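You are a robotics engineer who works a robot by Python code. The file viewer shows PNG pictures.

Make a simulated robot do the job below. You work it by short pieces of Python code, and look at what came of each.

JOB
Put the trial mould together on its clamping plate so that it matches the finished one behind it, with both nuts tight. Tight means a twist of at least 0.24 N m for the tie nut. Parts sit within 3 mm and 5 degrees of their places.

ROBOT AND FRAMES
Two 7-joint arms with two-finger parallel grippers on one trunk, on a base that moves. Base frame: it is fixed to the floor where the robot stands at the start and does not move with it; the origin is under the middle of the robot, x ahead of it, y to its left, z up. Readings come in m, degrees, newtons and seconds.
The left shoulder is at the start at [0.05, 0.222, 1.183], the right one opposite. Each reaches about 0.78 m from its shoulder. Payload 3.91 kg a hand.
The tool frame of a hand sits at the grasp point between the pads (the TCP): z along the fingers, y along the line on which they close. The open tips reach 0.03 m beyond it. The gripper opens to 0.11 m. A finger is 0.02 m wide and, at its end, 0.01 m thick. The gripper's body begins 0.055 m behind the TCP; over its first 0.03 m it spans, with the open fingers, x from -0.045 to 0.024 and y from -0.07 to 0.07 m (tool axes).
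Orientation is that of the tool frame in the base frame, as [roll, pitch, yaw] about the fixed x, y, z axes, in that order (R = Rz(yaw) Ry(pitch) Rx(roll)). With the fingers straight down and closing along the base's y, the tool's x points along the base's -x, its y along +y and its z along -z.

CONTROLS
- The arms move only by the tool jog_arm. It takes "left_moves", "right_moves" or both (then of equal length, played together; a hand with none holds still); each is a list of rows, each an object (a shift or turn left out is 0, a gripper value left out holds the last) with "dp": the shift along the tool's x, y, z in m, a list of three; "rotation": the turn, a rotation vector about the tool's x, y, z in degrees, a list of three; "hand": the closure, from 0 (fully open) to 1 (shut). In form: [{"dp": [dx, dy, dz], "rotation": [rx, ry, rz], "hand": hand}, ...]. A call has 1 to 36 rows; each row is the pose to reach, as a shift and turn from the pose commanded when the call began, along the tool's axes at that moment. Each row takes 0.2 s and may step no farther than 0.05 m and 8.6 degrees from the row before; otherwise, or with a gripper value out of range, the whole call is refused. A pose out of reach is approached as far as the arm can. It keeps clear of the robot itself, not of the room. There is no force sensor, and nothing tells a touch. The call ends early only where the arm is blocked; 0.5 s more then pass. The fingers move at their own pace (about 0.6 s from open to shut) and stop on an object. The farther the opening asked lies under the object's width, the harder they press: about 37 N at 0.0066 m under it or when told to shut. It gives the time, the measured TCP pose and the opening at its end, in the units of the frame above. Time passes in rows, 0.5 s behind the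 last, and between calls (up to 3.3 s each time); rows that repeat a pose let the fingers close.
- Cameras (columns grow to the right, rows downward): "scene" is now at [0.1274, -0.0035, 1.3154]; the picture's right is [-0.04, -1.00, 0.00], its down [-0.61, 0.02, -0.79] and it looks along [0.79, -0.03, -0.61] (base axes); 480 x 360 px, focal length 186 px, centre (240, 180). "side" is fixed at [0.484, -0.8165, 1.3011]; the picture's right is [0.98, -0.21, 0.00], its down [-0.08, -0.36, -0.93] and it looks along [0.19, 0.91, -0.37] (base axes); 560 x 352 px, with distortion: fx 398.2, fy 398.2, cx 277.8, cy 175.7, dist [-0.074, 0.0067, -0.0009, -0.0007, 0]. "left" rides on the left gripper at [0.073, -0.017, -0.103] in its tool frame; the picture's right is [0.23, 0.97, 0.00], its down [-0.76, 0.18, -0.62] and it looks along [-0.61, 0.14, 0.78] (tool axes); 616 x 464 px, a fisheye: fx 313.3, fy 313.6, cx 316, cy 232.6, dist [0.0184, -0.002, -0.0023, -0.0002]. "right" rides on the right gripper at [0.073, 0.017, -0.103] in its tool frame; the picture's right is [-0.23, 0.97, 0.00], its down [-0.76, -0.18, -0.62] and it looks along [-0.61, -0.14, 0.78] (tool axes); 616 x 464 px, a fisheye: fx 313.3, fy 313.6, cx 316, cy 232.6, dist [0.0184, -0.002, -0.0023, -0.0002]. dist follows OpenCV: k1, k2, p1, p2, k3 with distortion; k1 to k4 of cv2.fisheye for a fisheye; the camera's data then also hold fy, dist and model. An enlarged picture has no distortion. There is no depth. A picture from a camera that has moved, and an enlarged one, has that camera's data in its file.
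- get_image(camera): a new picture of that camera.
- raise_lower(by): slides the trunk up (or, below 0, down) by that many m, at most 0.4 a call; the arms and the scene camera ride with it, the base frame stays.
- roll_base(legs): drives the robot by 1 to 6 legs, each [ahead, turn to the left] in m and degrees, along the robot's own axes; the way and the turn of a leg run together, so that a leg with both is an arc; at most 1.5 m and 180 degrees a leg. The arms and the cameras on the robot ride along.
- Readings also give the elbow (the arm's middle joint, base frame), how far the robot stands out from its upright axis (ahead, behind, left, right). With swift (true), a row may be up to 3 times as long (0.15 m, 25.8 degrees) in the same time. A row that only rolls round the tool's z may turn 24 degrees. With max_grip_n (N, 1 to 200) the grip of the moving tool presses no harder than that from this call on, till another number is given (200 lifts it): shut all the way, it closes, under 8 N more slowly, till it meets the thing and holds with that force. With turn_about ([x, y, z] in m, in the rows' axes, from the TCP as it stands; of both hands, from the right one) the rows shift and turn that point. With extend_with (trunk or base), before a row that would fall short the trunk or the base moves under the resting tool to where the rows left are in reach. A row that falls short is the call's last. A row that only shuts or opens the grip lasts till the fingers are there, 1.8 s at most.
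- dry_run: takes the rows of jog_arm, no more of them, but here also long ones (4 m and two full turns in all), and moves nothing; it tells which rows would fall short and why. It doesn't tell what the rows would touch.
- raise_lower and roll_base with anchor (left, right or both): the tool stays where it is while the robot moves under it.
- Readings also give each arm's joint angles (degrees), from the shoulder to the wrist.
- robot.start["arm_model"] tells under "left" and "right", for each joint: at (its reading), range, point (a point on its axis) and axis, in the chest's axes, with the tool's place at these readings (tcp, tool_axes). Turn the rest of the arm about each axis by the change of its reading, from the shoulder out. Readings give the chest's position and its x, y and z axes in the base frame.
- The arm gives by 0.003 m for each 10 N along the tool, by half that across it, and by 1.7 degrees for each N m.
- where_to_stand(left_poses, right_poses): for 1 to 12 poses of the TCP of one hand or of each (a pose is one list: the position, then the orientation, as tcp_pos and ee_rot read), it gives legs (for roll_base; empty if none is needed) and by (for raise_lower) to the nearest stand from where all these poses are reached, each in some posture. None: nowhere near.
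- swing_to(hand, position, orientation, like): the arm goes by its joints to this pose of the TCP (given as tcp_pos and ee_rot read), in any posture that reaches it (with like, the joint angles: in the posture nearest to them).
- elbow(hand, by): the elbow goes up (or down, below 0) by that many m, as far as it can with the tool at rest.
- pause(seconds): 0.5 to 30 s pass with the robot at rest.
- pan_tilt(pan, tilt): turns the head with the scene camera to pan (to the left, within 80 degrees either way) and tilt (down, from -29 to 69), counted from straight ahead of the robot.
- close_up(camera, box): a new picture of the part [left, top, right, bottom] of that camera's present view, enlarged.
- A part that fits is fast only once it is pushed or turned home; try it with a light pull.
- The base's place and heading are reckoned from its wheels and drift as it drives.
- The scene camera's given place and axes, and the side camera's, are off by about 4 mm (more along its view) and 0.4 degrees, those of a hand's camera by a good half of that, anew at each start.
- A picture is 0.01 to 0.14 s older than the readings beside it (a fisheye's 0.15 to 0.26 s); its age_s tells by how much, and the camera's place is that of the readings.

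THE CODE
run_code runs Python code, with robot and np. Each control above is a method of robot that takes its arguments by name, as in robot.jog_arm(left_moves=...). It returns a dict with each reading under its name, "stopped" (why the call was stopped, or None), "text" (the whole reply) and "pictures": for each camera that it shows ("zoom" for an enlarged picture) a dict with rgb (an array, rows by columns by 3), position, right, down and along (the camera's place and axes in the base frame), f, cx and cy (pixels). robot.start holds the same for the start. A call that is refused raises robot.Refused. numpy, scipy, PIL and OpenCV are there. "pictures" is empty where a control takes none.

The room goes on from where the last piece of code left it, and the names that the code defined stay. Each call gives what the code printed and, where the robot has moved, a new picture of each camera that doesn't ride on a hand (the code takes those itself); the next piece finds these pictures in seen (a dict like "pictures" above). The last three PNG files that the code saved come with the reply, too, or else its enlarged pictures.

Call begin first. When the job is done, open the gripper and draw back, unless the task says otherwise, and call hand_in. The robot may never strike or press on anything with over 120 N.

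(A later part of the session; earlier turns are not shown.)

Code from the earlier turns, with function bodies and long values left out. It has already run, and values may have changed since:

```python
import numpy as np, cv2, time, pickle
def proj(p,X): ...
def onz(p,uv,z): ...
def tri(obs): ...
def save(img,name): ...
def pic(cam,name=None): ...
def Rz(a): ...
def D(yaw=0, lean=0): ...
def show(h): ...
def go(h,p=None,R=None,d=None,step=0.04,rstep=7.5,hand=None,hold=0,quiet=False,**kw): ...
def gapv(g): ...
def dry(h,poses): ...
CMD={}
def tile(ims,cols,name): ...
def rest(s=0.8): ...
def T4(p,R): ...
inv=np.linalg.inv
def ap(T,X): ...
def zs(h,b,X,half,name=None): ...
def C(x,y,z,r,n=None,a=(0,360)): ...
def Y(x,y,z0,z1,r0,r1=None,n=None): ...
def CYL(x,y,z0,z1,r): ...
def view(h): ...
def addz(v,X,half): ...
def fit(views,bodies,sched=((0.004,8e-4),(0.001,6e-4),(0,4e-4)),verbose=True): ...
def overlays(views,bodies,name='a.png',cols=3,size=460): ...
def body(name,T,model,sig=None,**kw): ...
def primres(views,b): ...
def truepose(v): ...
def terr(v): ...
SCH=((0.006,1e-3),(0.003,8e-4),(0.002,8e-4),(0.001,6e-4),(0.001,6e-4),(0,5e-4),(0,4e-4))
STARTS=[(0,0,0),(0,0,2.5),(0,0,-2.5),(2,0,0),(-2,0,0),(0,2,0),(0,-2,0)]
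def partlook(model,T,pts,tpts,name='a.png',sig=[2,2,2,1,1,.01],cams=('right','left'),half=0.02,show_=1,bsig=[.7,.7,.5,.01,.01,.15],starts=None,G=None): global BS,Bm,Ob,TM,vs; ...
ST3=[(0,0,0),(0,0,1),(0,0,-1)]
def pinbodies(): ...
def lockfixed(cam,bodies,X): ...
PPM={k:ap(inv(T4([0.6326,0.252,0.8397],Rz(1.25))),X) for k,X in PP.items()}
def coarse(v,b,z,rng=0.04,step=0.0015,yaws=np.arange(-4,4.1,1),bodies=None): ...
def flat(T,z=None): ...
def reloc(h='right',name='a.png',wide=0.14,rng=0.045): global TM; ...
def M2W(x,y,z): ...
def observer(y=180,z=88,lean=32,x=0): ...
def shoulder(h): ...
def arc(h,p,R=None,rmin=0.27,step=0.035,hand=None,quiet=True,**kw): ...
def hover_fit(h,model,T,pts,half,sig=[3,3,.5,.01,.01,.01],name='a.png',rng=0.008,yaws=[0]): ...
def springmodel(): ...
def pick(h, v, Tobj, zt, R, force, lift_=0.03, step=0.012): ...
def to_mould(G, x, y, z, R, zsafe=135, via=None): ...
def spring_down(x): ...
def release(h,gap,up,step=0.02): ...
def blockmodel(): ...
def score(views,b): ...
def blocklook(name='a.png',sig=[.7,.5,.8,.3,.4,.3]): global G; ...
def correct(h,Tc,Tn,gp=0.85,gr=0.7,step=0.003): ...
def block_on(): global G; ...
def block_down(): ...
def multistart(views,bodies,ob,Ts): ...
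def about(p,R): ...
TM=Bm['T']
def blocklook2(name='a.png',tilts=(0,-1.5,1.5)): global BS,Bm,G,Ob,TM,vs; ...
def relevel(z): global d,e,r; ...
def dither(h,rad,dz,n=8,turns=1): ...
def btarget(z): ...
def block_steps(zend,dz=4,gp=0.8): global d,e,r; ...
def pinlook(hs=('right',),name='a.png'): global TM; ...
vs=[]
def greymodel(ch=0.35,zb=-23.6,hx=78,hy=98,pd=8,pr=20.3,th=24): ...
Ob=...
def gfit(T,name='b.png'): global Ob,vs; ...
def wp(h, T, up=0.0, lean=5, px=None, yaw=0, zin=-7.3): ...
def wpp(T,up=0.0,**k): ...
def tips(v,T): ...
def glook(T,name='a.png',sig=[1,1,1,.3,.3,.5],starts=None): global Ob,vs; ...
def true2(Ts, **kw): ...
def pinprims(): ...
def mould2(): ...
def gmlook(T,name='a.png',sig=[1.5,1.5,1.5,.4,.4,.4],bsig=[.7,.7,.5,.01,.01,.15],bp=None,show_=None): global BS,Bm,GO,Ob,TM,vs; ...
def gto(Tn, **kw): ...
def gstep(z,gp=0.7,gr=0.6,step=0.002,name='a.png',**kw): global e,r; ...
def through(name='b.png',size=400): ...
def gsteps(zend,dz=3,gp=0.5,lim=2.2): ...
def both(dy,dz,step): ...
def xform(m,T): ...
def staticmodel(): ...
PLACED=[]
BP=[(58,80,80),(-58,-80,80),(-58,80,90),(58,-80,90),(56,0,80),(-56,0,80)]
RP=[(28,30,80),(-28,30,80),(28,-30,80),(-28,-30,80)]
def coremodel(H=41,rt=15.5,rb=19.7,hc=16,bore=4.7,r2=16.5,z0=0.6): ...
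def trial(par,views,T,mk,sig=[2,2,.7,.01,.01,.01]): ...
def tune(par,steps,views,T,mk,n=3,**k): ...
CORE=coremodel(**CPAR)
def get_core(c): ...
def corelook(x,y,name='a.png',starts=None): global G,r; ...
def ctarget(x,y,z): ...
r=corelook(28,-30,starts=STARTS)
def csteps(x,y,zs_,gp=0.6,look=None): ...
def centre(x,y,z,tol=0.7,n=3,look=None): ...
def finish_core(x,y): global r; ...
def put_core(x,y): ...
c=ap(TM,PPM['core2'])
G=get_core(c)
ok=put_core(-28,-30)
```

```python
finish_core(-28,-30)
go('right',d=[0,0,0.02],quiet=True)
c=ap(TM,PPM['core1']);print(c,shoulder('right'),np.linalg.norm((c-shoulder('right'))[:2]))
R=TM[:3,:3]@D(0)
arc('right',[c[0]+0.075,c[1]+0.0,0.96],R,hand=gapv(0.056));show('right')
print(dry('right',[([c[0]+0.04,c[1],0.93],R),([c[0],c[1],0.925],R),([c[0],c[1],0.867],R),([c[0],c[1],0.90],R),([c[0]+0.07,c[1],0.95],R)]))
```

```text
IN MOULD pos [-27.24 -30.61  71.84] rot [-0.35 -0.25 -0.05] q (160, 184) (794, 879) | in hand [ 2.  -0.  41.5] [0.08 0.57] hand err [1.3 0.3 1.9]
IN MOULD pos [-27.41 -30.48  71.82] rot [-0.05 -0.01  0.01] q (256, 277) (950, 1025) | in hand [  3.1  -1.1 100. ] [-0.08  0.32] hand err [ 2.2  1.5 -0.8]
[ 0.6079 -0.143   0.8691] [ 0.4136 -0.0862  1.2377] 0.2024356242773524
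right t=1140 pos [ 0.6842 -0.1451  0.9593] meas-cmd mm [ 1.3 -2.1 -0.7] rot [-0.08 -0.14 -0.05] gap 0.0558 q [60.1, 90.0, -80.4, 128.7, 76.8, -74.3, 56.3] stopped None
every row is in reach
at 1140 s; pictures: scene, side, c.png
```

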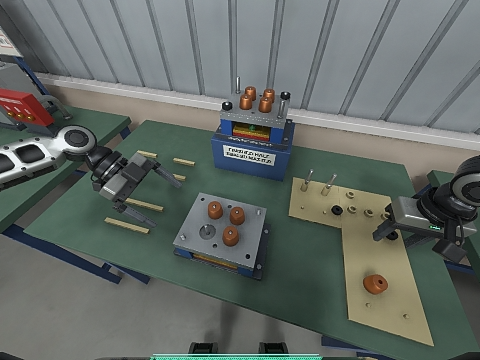

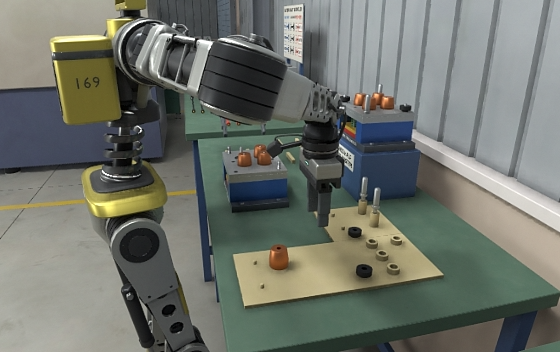

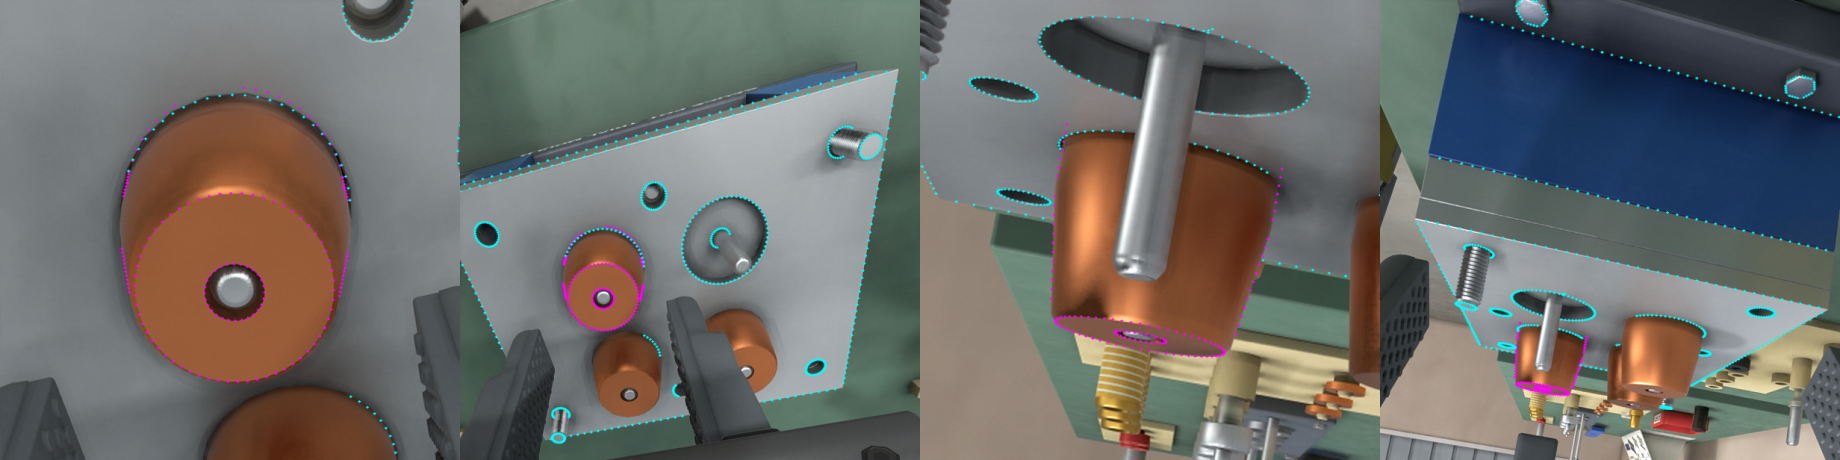

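```python
go('right',[c[0]+0.04,c[1],0.93],R,step=0.025,quiet=True);go('right',[c[0],c[1],0.92],R,step=0.025,quiet=True);rest(0.6)
v,b=hover_fit('right',CORE,T4([c[0],c[1],0.826],TM[:3,:3]),[(0,0,25)],0.04,sig=[3,3,.5,.01,.01,.01],name='b.png')
assert b['q'][0]>0.7*b['q'][1]
G=pick('right',v,b['T'],0.041,R,20,lift_=0.033)
go('right',[c[0]+0.075,c[1],0.95],R,step=0.025,quiet=True)
ok=put_core(-28,30)
```

```text
found pos [ 606.96 -142.26  826.28] rot [-0.02 -0.06  1.35] (142, 156) moved [-1.   0.8  0.3] hand err [ 2.3  0.8 -0.4]
right t=1147 pos [ 0.6071 -0.143   0.8671] meas-cmd mm [ 2.5  0.1 -0.6] rot [-0.19 -0.3   0.17] gap 0.0381 q [45.2, 88.7, -92.4, 133.1, 52.6, -58.4, 70.8] stopped None
IN MOULD pos [-25.67  30.05 119.92] rot [-0.01 -0.16 -0.11] q (216, 226) (857, 930) | in hand [-0.3  0.2 40. ] [0.1  0.02] hand err [2.  0.  0.8]
IN MOULD pos [-27.99  30.13 113.86] rot [ 0.07 -0.11 -0.11] q (203, 222) (827, 902) | in hand [-0.3  0.3 40. ] [ 0.07 -0.06] hand err [ 1.3  0.2 -0.9]
IN MOULD pos [-27.37  29.23 111.24] rot [-0.01 -0.24 -0.1 ] q (210, 224) (818, 895) | in hand [-0.3  0.2 39.8] [0.18 0.01] hand err [ 2.  -0.7 -0.6]
IN MOULD pos [-28.12  30.01 105.65] rot [ 0.09 -0.05 -0.11] q (198, 221) (804, 873) | in hand [-0.2  0.3 40. ] [ 0.02 -0.08] hand err [ 1.3 -0.1 -0.9]
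IN MOULD pos [-27.1   30.52  97.32] rot [0.03 0.02 0.36] q (196, 221) (777, 845) | in hand [-0.3  0.2 40. ] [-0.01 -0.06] hand err [1.9 0.6 0.7]
IN MOULD pos [-26.97  29.03  84.42] rot [ 0.09 -0.02 -0.13] q (203, 223) (711, 766) | in hand [-0.3  0.2 40. ] [ 0.07 -0.09] hand err [ 2.4 -0.5 -1. ]
IN MOULD pos [-28.07  30.29  81.94] rot [ 0.16 -0.04 -0.12] q (200, 223) (700, 756) | in hand [-0.3  0.3 40. ] [ 0.05 -0.14] hand err [ 2.1  0.8 -1.6]
IN MOULD pos [-27.95  30.29  81.98] rot [ 0.09 -0.07 -0.13] q (200, 223) (696, 756) | in hand [-0.3  0.3 39.9] [ 0.11 -0.1 ] hand err [ 1.9  1.3 -1.6]
IN MOULD pos [-28.02  30.26  82.36] rot [0.02 0.29 0.24] q (204, 224) (698, 756) | in hand [-0.3  0.3 39.9] [ 0.07 -0.11] hand err [ 1.8  1.4 -1.1]
IN MOULD pos [-27.99  29.19  78.32] rot [0.13 0.47 0.24] q (188, 213) (697, 752) | in hand [-0.2  0.3 40. ] [-0.15 -0.19] hand err [ 1.6  0.8 -1.2]
IN MOULD pos [-27.91  29.37  75.49] rot [-0.09  0.1  -0.08] q (187, 198) (662, 722) | in hand [-0.2  0.3 40. ] [-0.08 -0.19] hand err [ 1.8  0.6 -0.5]
IN MOULD pos [-27.1   29.58  71.87] rot [-0.03 -0.05 -0.09] q (168, 182) (704, 760) | in hand [-0.2  0.3 40. ] [ 0.   -0.26] hand err [ 2.   0.7 -0.7]
True
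at 1173 s; pictures: scene, side, b.png, a.png
```

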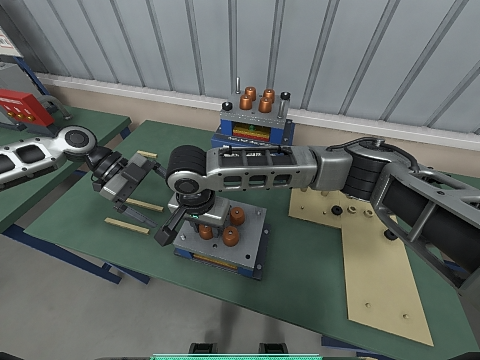

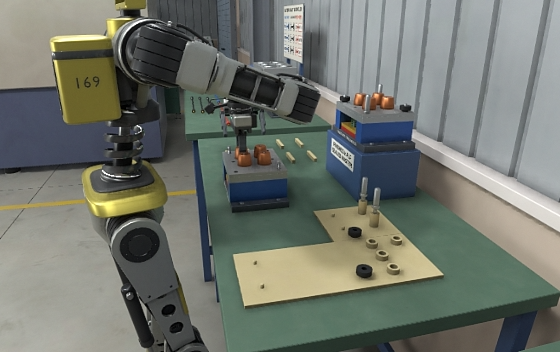

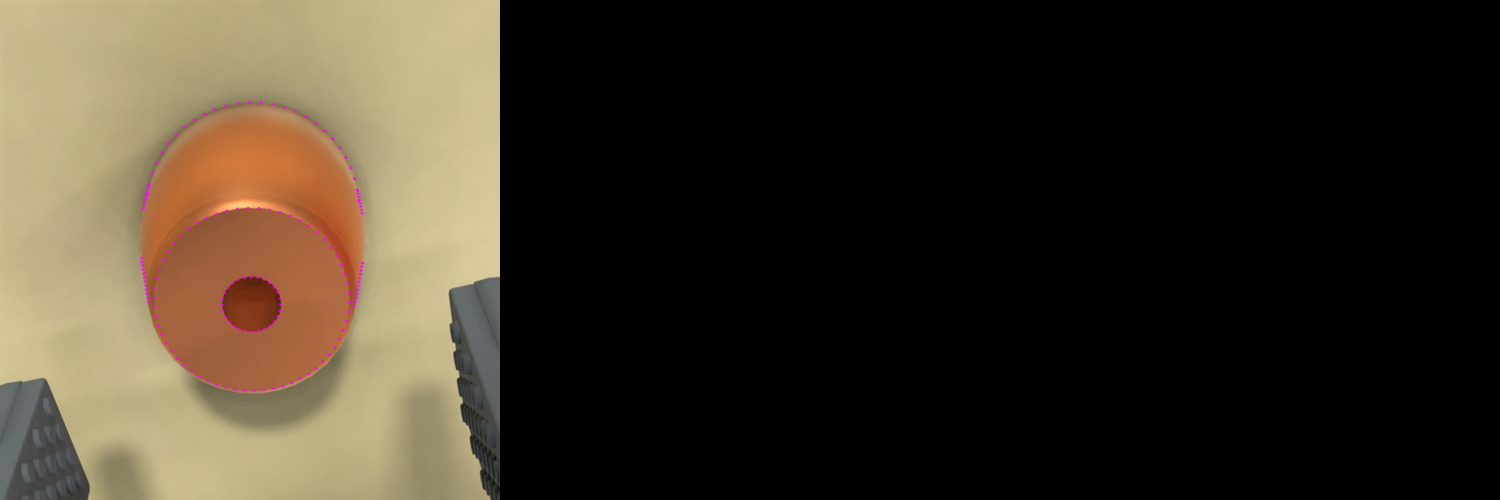

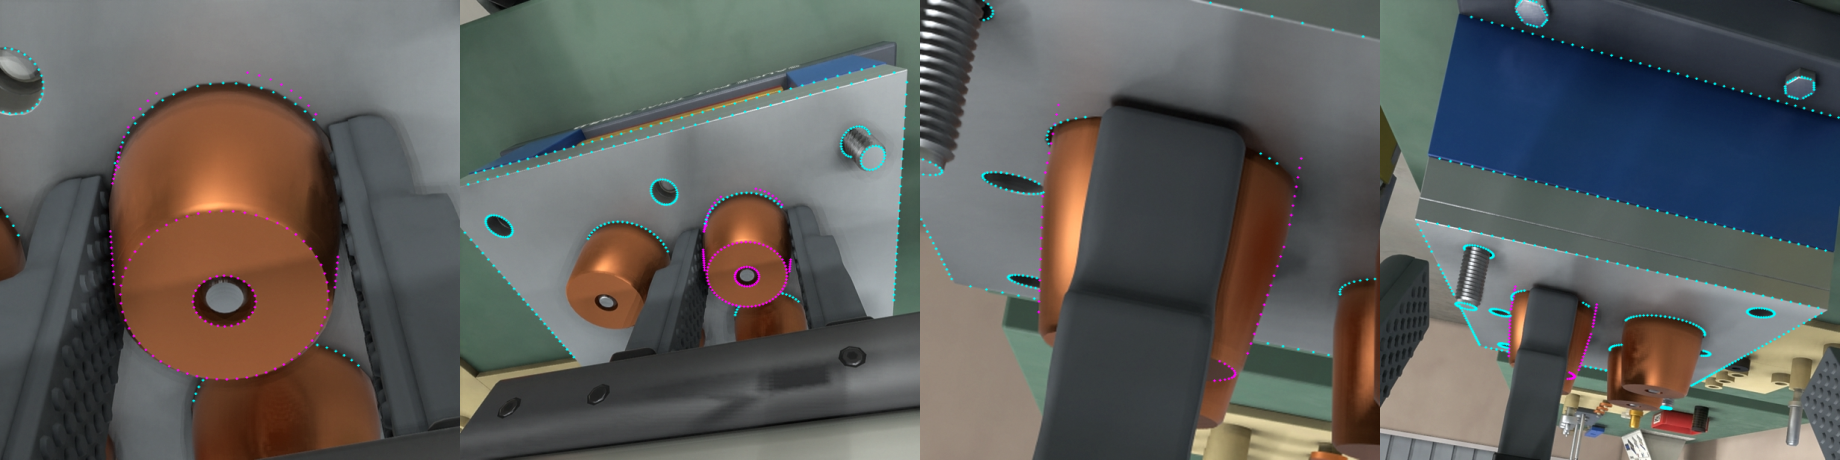

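```python
finish_core(-28,30)
go('right',d=[0,0,0.02],quiet=True)
c=ap(TM,PPM['pil1'])
arc('right',M2W(140,-270,150),TM[:3,:3]@D(0,30),hand=gapv(0.06));rest(0.6)
v1=view('right');z1=addz(v1,c+[0,0,-0.04],0.06);z1b=addz(v1,c+[0,0.068,-0.04],0.06)
tile([z1['rgb'],z1b['rgb'],cv2.resize(v1['b']['rgb'],(616,464))],3,'a.png')
s=pic('side');z=zs('side',s,c+[0,0.03,-0.04],0.06);save(z,'b.png')
```

```text
IN MOULD pos [-27.28  29.03  71.81] rot [ 0.17 -0.3  -0.03] q (168, 184) (678, 732) | in hand [-0.3  0.4 40. ] [ 0.32 -0.34] hand err [ 2.  -0.1  1. ]
IN MOULD pos [-27.41  28.95  71.82] rot [ 0.13 -0.13 -0.03] q (261, 278) (764, 824) | in hand [-0.5  0.2 99.8] [ 0.08 -0.3 ] hand err [ 1.6  0.1 -0. ]
at 1183 s; pictures: scene, side, c.png, a.png, b.png
```

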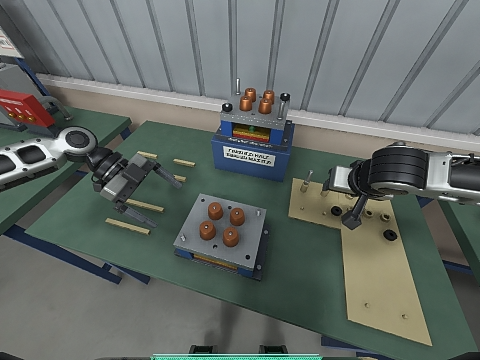

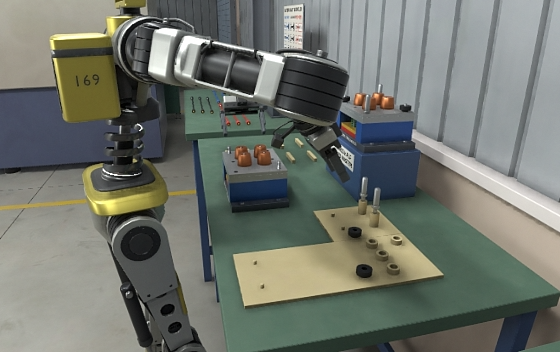

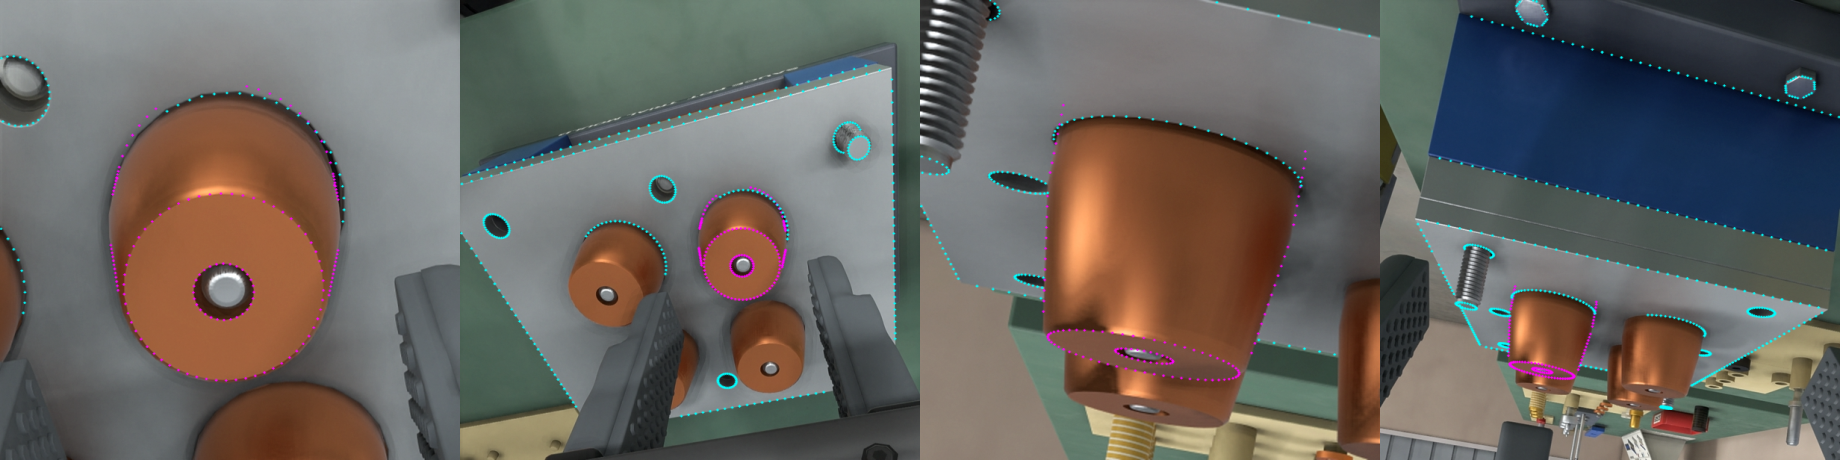

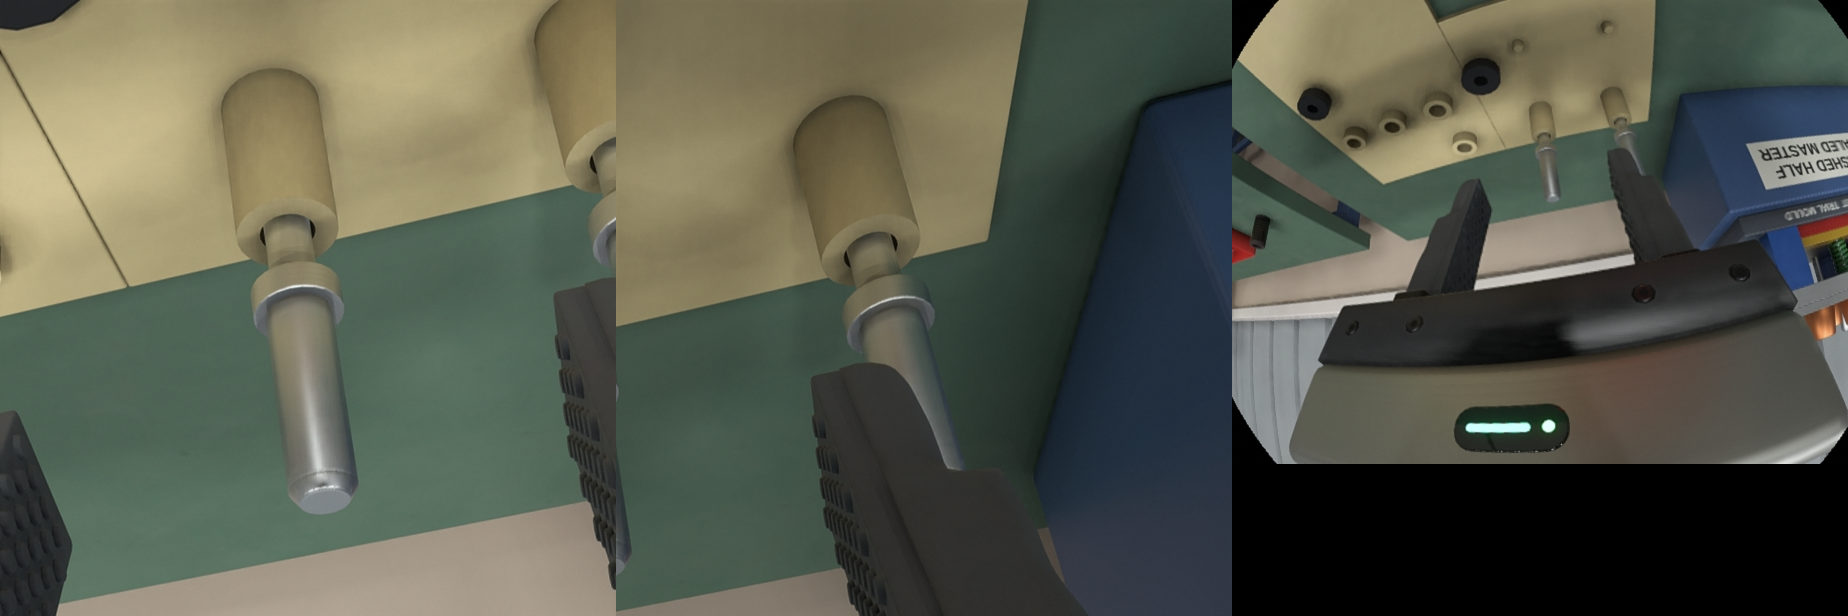

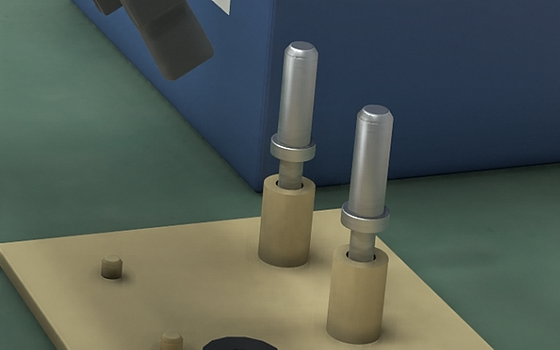

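```python
def pilmodel(H=100,hc=50,tc=5,rc=9,ru=6.7,rt=4.6,rs=5,shank=False):
    P=[C(0,0,H,rt,20),Y(0,0,hc+tc+3,H-4,ru,n=20),C(0,0,hc+tc,rc,40),C(0,0,hc,rc,40),Y(0,0,2.5 if shank else hc-9,hc-1,rs,n=22 if shank else 6)]
    if shank: P+=[C(0,0,0,3.1,16)]
    return P,[CYL(0,0,1.5,hc,rs),CYL(0,0,hc,hc+tc,rc),CYL(0,0,hc+tc,H-2.5,ru)]
v1['zs']=[z1]
arc('right',[c[0]-0.03,c[1],0.995],TM[:3,:3]@D(0),hand=gapv(0.045));rest(0.6)
v2=view('right');z2=addz(v2,c+[0,0,-0.025],0.04);addz(v2,c+[0,0.068,-0.025],0.04)
X,err=tri([(z1,(322,499)),(z2,proj(z2,c)[0])]);print(X,err,c)
T=T4([c[0],c[1],0.826],TM[:3,:3]);b=body('part',T,pilmodel(),[3,3,.5,1,1,.01]);coarse(v2,b,z2,0.006,0.0005,[0])
fit([v1,v2],[b],SCH[1:]);primres([v1,v2],b)
PPAR,b=tune(dict(H=100,hc=50,tc=5,rc=9,ru=6.7,rt=4.6,rs=5),dict(H=0.8,hc=0.8,tc=0.5,rc=0.2,ru=0.2,rt=0.2),[v1,v2],b['T'],pilmodel,sig=[2,2,.3,1,1,.01])
sc,b=trial(PPAR,[v1,v2],b['T'],pilmodel,sig=[2,2,.3,1,1,.01]);overlays([v1,v2],[b],'a.png',cols=3,size=616);primres([v1,v2],b)
```

```text
[ 0.8686 -0.0267  0.9265] [0.001 0.001] [ 0.8686 -0.0257  0.9266]
  view right shift [ 0.1  0.1 -1. ] rot 0.10 {'part': '63/119'}
  view right shift [-0.  -0.1 -1.3] rot 0.05 {'part': '77/112'}
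  body part pos [865.61 -26.93 827.13] rot [-0.29  0.61  1.4 ] sd [0.63 0.65 0.41 0.11 0.2  0.01]
0 circ [  0.   0. 100.] 37 med -0.20 mad 0.20
1 cyl [0. 0.] 80 med 0.01 mad 0.20
2 circ [ 0.  0. 55.] 54 med 0.07 mad 0.22
3 circ [ 0.  0. 50.] 44 med -0.07 mad 0.11
4 cyl [0. 0.] 6 med -0.00 mad 0.05
0.755 {'H': 100, 'hc': 50.8, 'tc': 5.5, 'rc': 9.2, 'ru': 6.9, 'rt': 5.0, 'rs': 5} pos [864.48 -26.43 827.67] rot [-0.03  0.22  1.4 ]
0.835 {'H': 100.47, 'hc': 50.8, 'tc': 5.5, 'rc': 9.44, 'ru': 6.9, 'rt': 5.12, 'rs': 5} pos [866.45 -26.65 827.35] rot [-0.11 -0.34  1.4 ]
0.844 {'H': 100.47, 'hc': 50.8, 'tc': 5.5, 'rc': 9.44, 'ru': 6.9, 'rt': 5.03, 'rs': 5} pos [866.32 -26.61 827.41] rot [-0.1 -0.4  1.4]
0 circ [  0.   0. 100.] 40 med 0.00 mad 0.10
1 cyl [0. 0.] 74 med 0.00 mad 0.03
2 circ [ 0.  0. 56.] 59 med 0.01 mad 0.05
3 circ [ 0.  0. 51.] 44 med -0.06 mad 0.07
4 cyl [0. 0.] 4 med 0.01 mad 0.03
at 1186 s; pictures: scene, side, a.png
```

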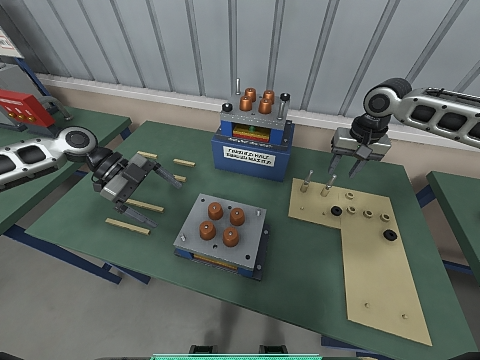

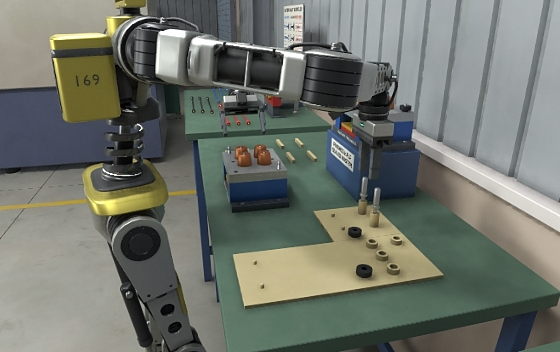

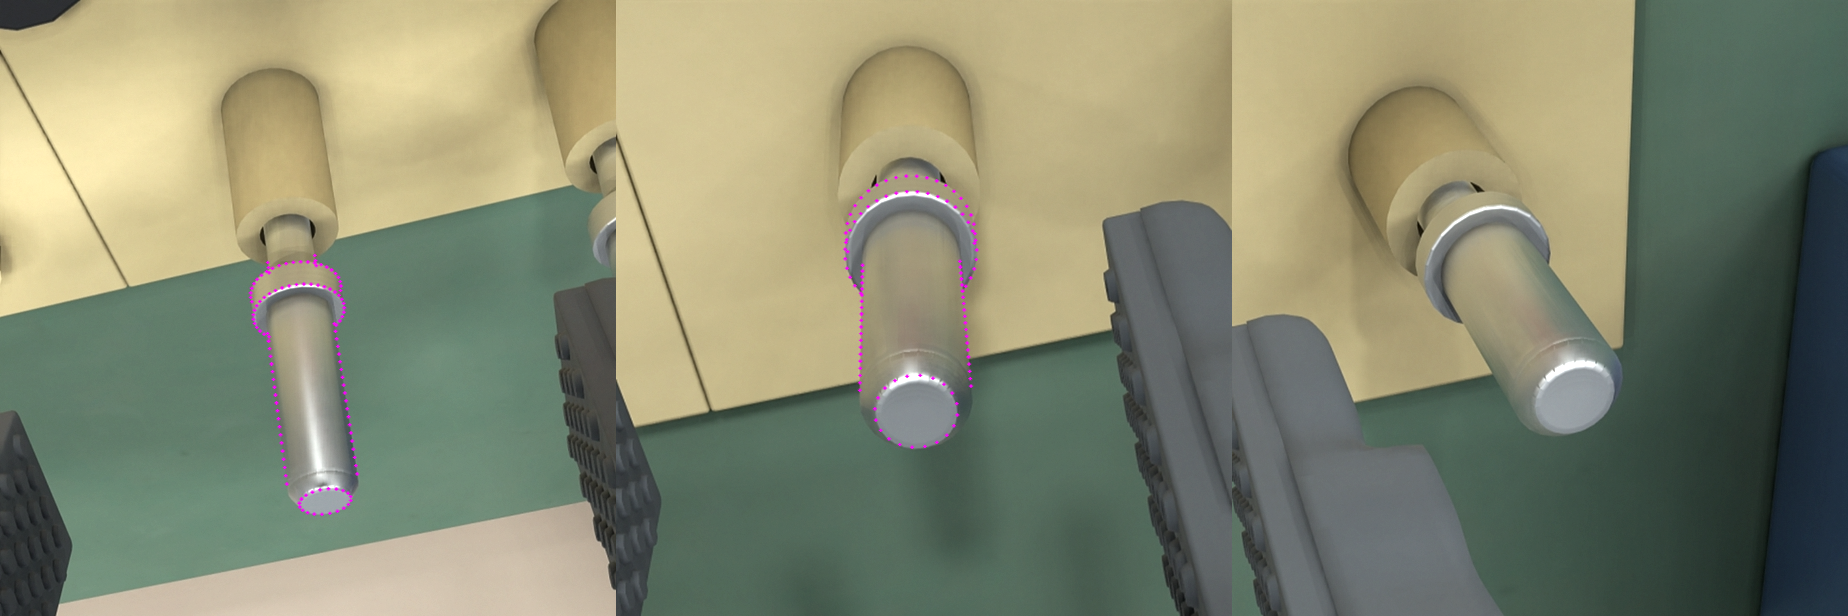

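```python
PPAR=dict(H=101.9,hc=52.2,tc=5.5,rc=9.44,ru=6.92,rt=5.03,rs=5)
PIL0=pilmodel(**PPAR);PIL=pilmodel(shank=True,**PPAR)
def get_pillar(c,yaw=0):
    R=TM[:3,:3]@D(yaw);u=R[:,0]
    arc('right',[c[0]+0.012*u[0],c[1]+0.012*u[1],0.985],R,hand=gapv(0.036));rest(0.6)
    v,b=hover_fit('right',PIL0,T4([c[0],c[1],0.826],TM[:3,:3]@Rz(yaw)),[(0,0,75)],0.04,sig=[3,3,.5,.4,.4,.01],name='b.png',rng=0.012)
    assert b['q'][0]>0.65*b['q'][1]
    top=ap(b['T'],[0,0,0.082]);T=T4([top[0],top[1],0.826],TM[:3,:3]@Rz(yaw))
    return pick('right',v,T,0.092,R,20,lift_=0.055,step=0.012)
def pillook(x,y,name='a.png',starts=None):
    global G,r
    r=partlook(PIL,None,[(0,0,12),(0,0,55)],RP+BP,name=name,sig=[1.0,1.0,1.2,.8,.8,.01],half=0.03,G=G,starts=starts or ST3,show_=2);G=inv(truepose(vs[0]))@Ob['T']
    return r
G=get_pillar(ap(b['T'],[0,0,0.08]))
to_mould(G,-58,-80,88,TM[:3,:3]@D(0),zsafe=125)
r=pillook(-58,-80,starts=STARTS)
```

```text
found pos [867.19 -26.4  826.17] rot [-0.09 -0.38  1.4 ] (102, 111) moved [1.4 0.  0.2] hand err [-0.4 -0.7 -0.7]
right t=1192 pos [ 0.8695 -0.0275  0.9189] meas-cmd mm [ 2.5 -1.9  0.2] rot [-0.05  0.04  0.05] gap 0.0134 q [74.9, 47.8, -91.7, 78.9, 82.4, -75.3, 47.8] stopped None
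IN MOULD pos [-57.96 -79.26  86.89] rot [ 0.   -0.01  0.06] q (144, 173) (788, 839) | in hand [ 2.   0.2 92.9] [0.01 0.09] hand err [ 1.9 -0.  -0.5]
at 1203 s; pictures: scene, side, b.png, a.png
```

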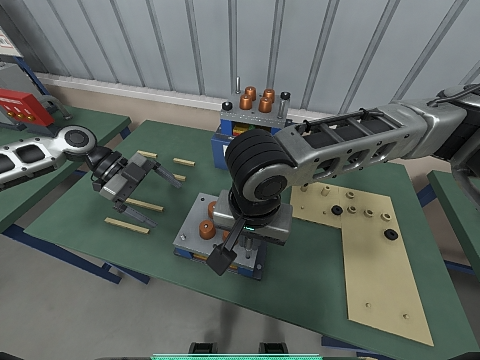

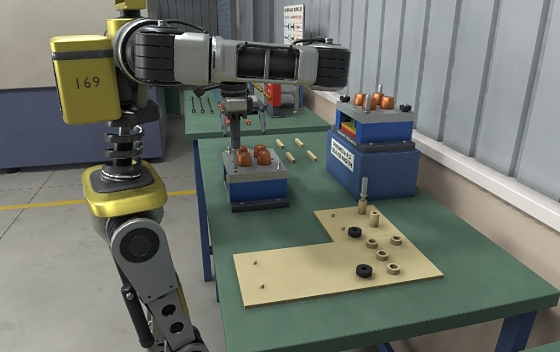

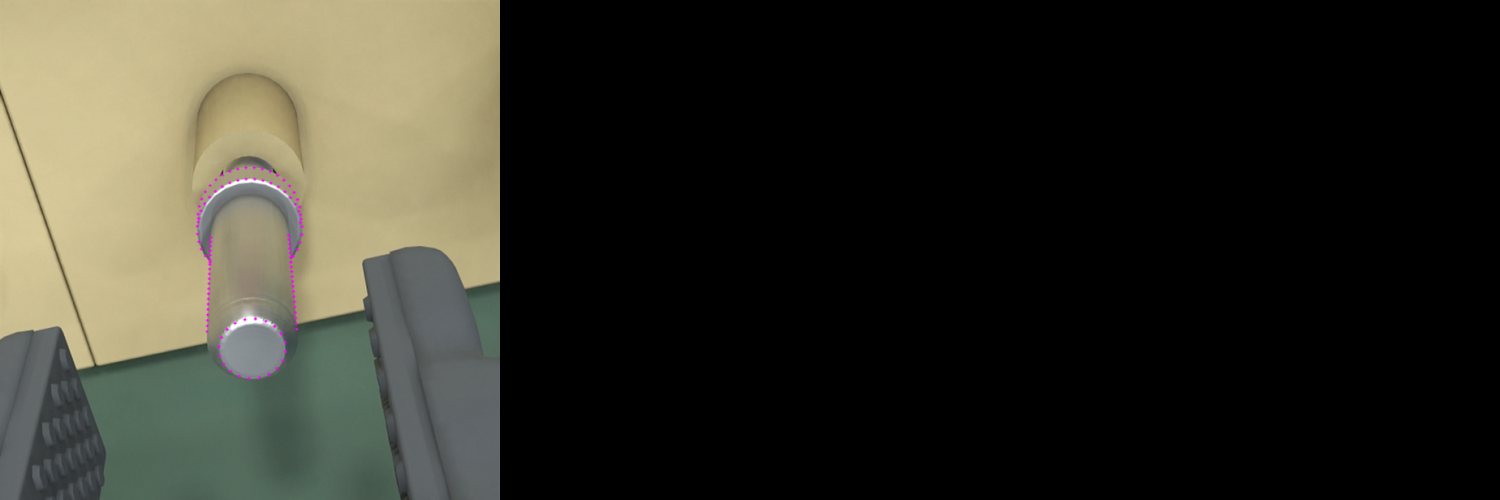

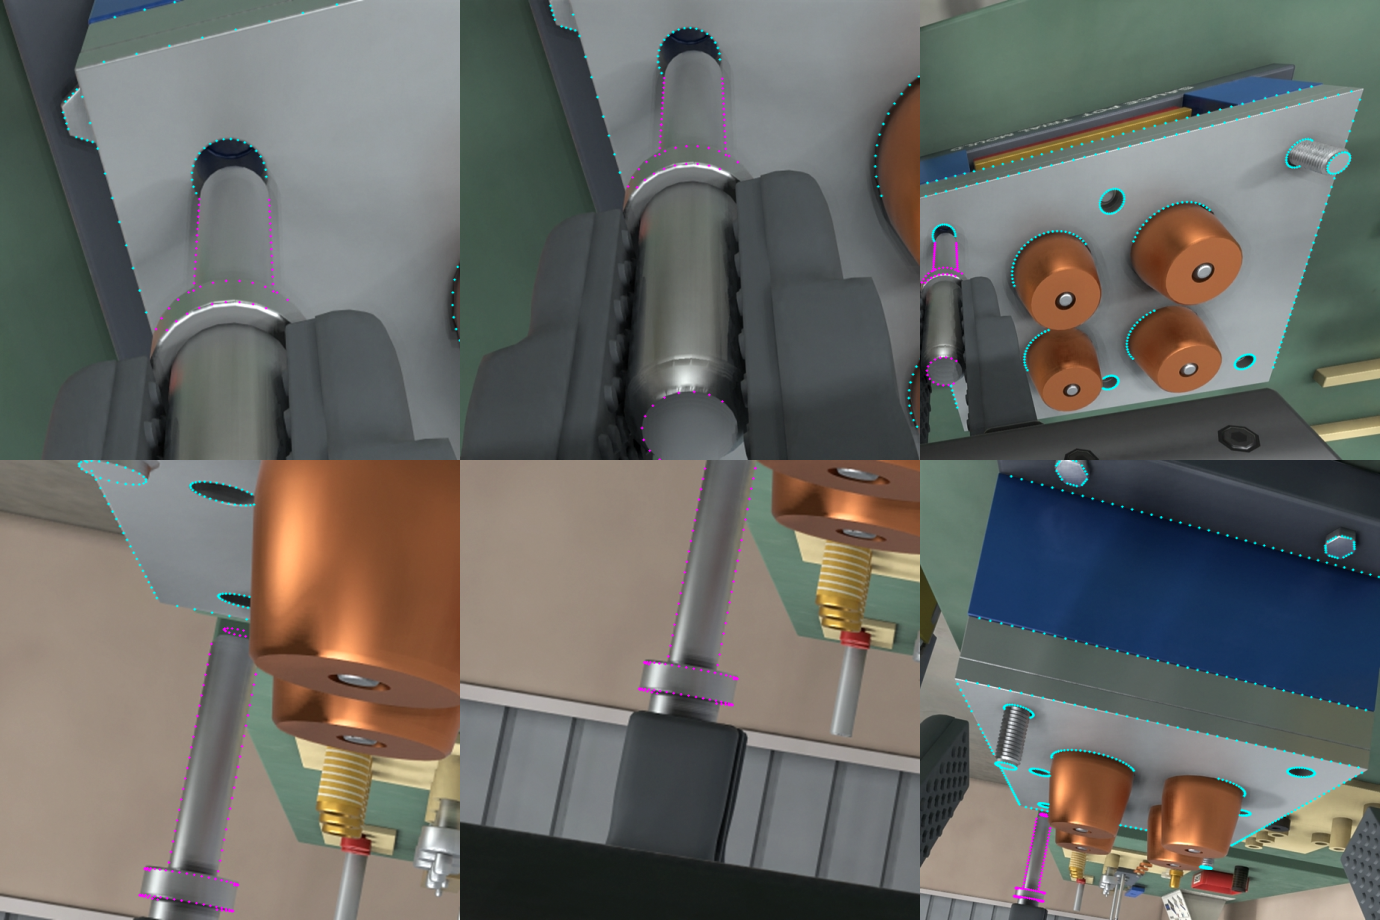

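```python
PX,PY=-58.55,-79.8
centre(PX,PY,83,look=pillook)
ok=csteps(PX,PY,[79,75,66,58.5,54.5,50,41,33,28.3],gp=0.5,look=pillook);print(ok)
```

```text
IN MOULD pos [-58.35 -80.34  83.17] rot [ 0.08 -0.03  0.1 ] q (153, 175) (751, 802) | in hand [ 2.1  0.2 92.9] [0.03 0.08] hand err [ 1.8 -0.2 -0.4]
IN MOULD pos [-57.83 -80.16  79.23] rot [0.02 0.07 0.07] q (145, 160) (735, 793) | in hand [ 2.1  0.2 93. ] [-0.05  0.07] hand err [ 2.5 -0.1 -0.2]
IN MOULD pos [-58.17 -80.39  75.64] rot [-0.48 -0.09  0.1 ] q (135, 154) (735, 785) | in hand [ 2.   0.1 93. ] [0.01 0.11] hand err [2.1 0.3 0.3]
IN MOULD pos [-58.04 -80.44  65.33] rot [ 0.2  -0.01  0.11] q (123, 138) (683, 744) | in hand [ 2.3  0.3 92.9] [-0.04  0.05] hand err [ 2.7 -0.7 -0.4]
IN MOULD pos [-58.5  -79.53  58.47] rot [ 0.07 -0.01  0.11] q (107, 123) (681, 739) | in hand [ 2.2  0.2 92.9] [-0.03  0.09] hand err [ 2.1  0.2 -0.4]
IN MOULD pos [-57.62 -79.5   55.02] rot [0.12 0.02 0.1 ] q (99, 121) (672, 731) | in hand [ 2.3  0.2 92.8] [-0.03  0.07] hand err [3.4 0.4 0.1]
IN MOULD pos [-58.   -80.58  49.16] rot [-0.31 -0.14 -0.42] q (86, 99) (694, 750) | in hand [ 2.2  0.2 92.8] [0.03 0.09] hand err [ 2.6  0.5 -0.9]
IN MOULD pos [-58.28 -80.23  40.64] rot [ 0.17 -0.35 -0.15] q (58, 69) (670, 729) | in hand [ 2.2  0.5 92.9] [ 0.03 -0.12] hand err [ 1.9  0.1 -1.4]
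IN MOULD pos [-58.79 -80.48  32.37] rot [-0.04  0.36 -0.1 ] q (56, 65) (615, 685) | in hand [ 2.3  0.3 92.8] [-0.08  0.03] hand err [ 2.6  0.1 -1.7]
IN MOULD pos [-58.36 -80.32  30.17] rot [ 0.2   0.24 -0.08] q (53, 65) (631, 690) | in hand [ 2.5  0.3 93.4] [-0.36 -0.05] hand err [ 2.7 -0.2  0.6]
True
at 1219 s; pictures: scene, side, a.png
```

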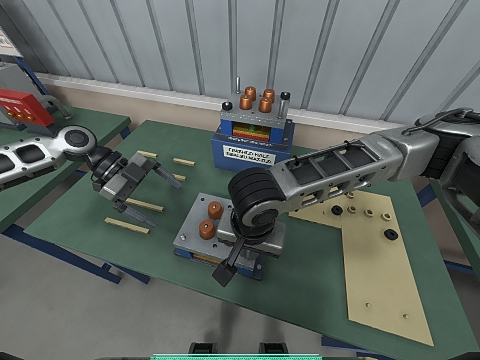

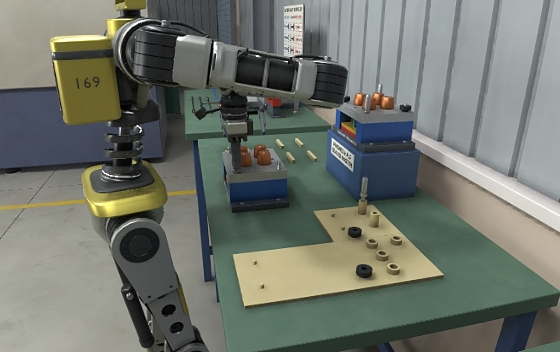

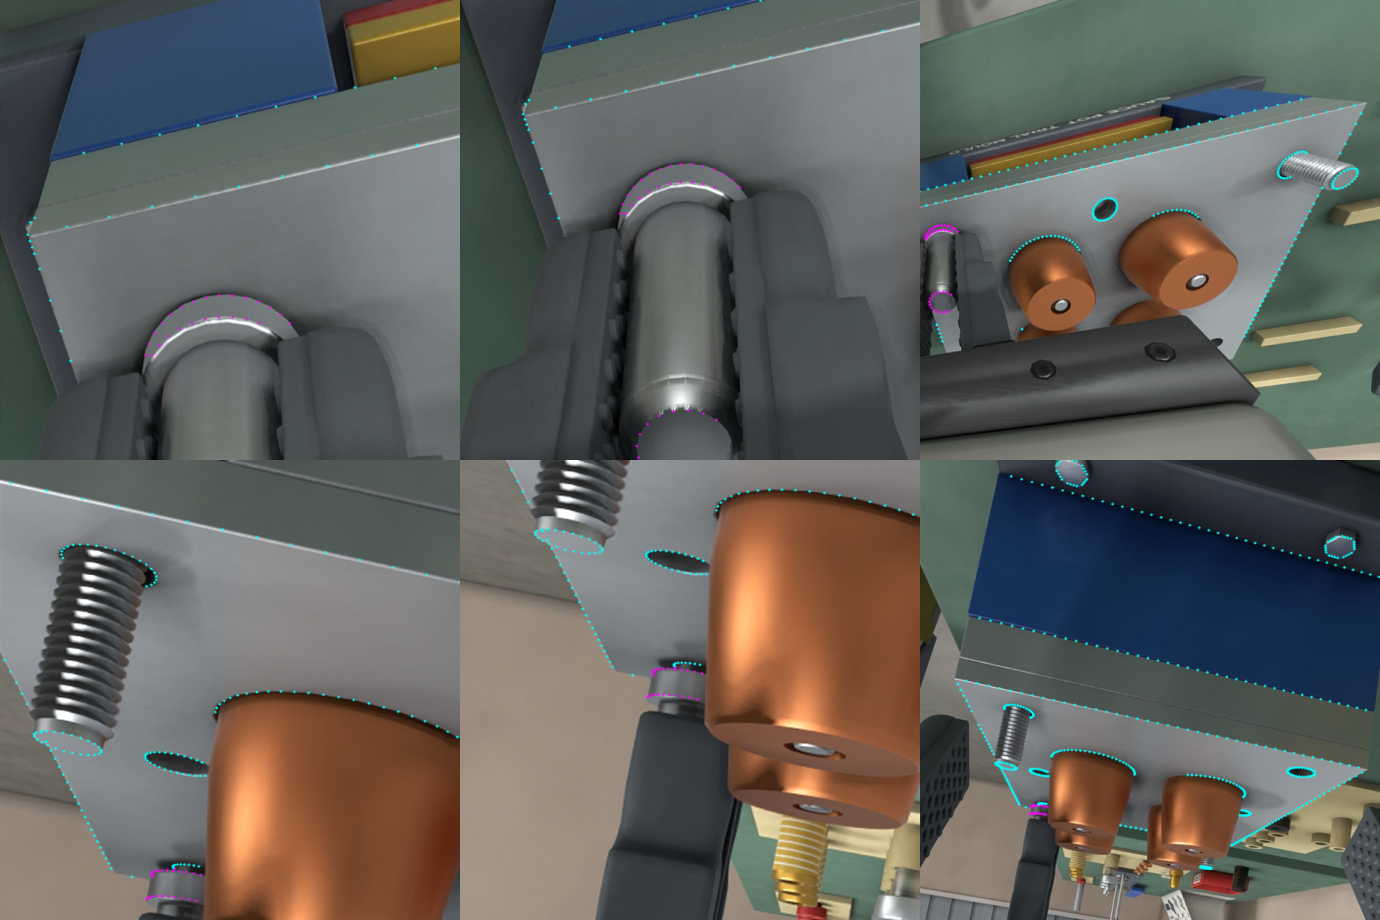

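```python
for k in range(2):
    go('right',d=[0,0,-0.002],step=0.001,quiet=True);rest(0.5);r=pillook(PX,PY)
    if r[2,3]<0.0283 and terr(vs[0])[0][2]>1: break
```

```text
IN MOULD pos [-57.84 -80.62  28.4 ] rot [-0.02 -0.4  -0.09] q (59, 64) (654, 712) | in hand [ 1.8  0.  92.8] [0.27 0.19] hand err [ 2.1 -0.5  0.7]
IN MOULD pos [-57.84 -80.6   28.41] rot [-0.04 -0.38 -0.06] q (63, 64) (636, 698) | in hand [ 1.7  0.  92.7] [0.32 0.2 ] hand err [ 2.1 -0.6  2.7]
at 1222 s; pictures: scene, side, a.png
```

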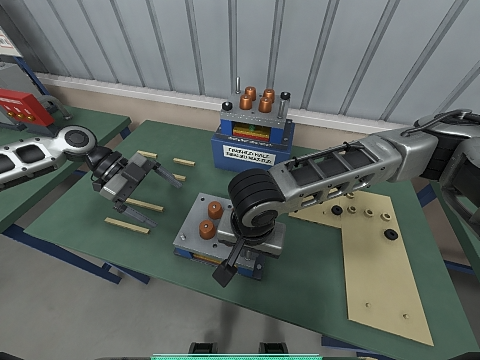

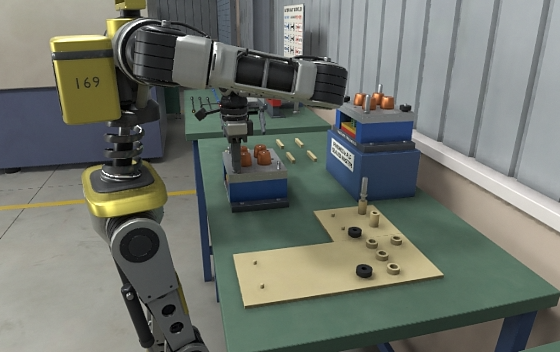

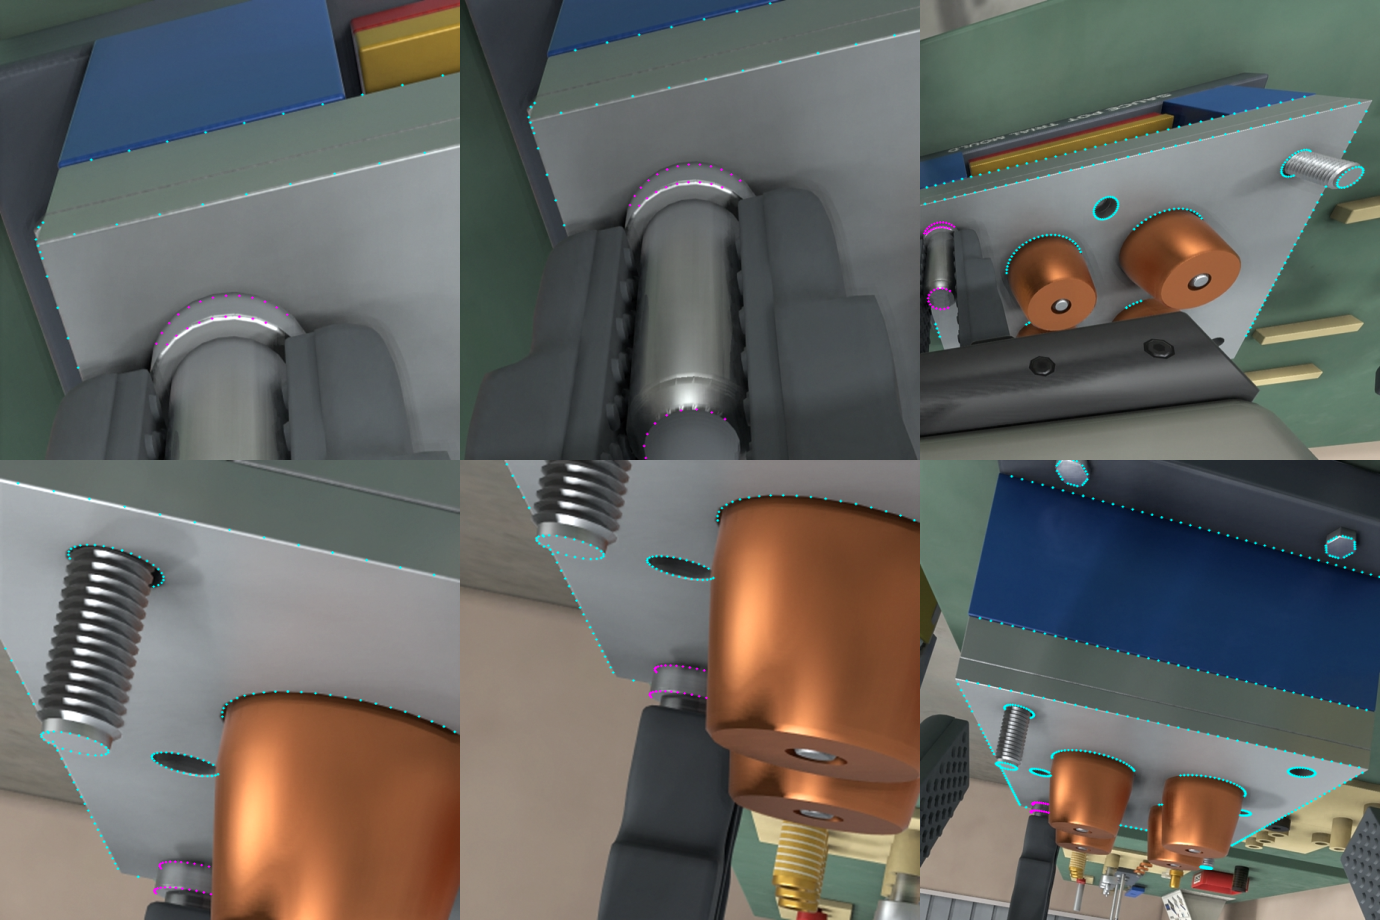

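```python
go('right',d=[0,0,0.003],step=0.002,quiet=True)
release('right',0.028,0.075);rest(0.5)
r=partlook(PIL0,ctarget(PX,PY,28.3),[(0,0,75)],RP+BP,name=None,sig=[1,1,1,.7,.7,.01],half=0.036,starts=ST3);PLACED.append(('pil',r.copy(),PIL0))
s=pic('side');save(zs('side',s,M2W(-58,-80,95),0.045),'c.png')
go('left',M2W(0,225,150),TM[:3,:3]@D(-90,45),step=0.025,quiet=True)
c2=ap(TM,PPM['pil1'])+[-0.002,0.068,0]
c2=onz(v2['zs'][1],np.array([343.,397.]),0.928);print(c2,ap(inv(TM),c2))
arc('right',M2W(120,-200,190),TM[:3,:3]@D(15))
G=get_pillar(c2,yaw=20)
p=CMD['right'][0];go('right',p+TM[:3,:3]@[-0.06,-0.01,0.03],step=0.025,quiet=True)
G=G@T4([0,0,0],Rz(0))
PX,PY=58.0,80.1
to_mould(G,PX,PY,88,TM[:3,:3]@D(0),zsafe=150)
r=pillook(PX,PY,starts=STARTS)
```

```text
IN MOULD pos [-57.87 -80.67  28.48] rot [-0.13 -0.43  0.03] q (180, 197) (838, 890) | in hand [  1.4   1.5 167.9] [0.44 0.19] hand err [ 1.5 -2.1 -0.5]
[0.8648 0.0438 0.928 ] [ 0.2493 -0.2098  0.0881]
found pos [866.04  43.94 826.16] rot [-0.21 -0.43 21.33] (109, 111) moved [1.2 0.1 0.2] hand err [ 2.  -0.2  1. ]
right t=1239 pos [0.8654 0.045  0.9178] meas-cmd mm [2.  0.8 0.8] rot [-0.01 -0.07  0.13] gap 0.0133 q [74.9, 37.4, -91.7, 74.9, 81.0, -76.4, 34.4] stopped None
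IN MOULD pos [59.98 80.75 87.5 ] rot [-0.21 -0.61  0.26] q (136, 157) (864, 947) | in hand [-0.3 -0.1 91.8] [0.49 0.35] hand err [ 1.6  1.8 -0.9]
at 1251 s; pictures: scene, side, c.png, b.png, a.png
```

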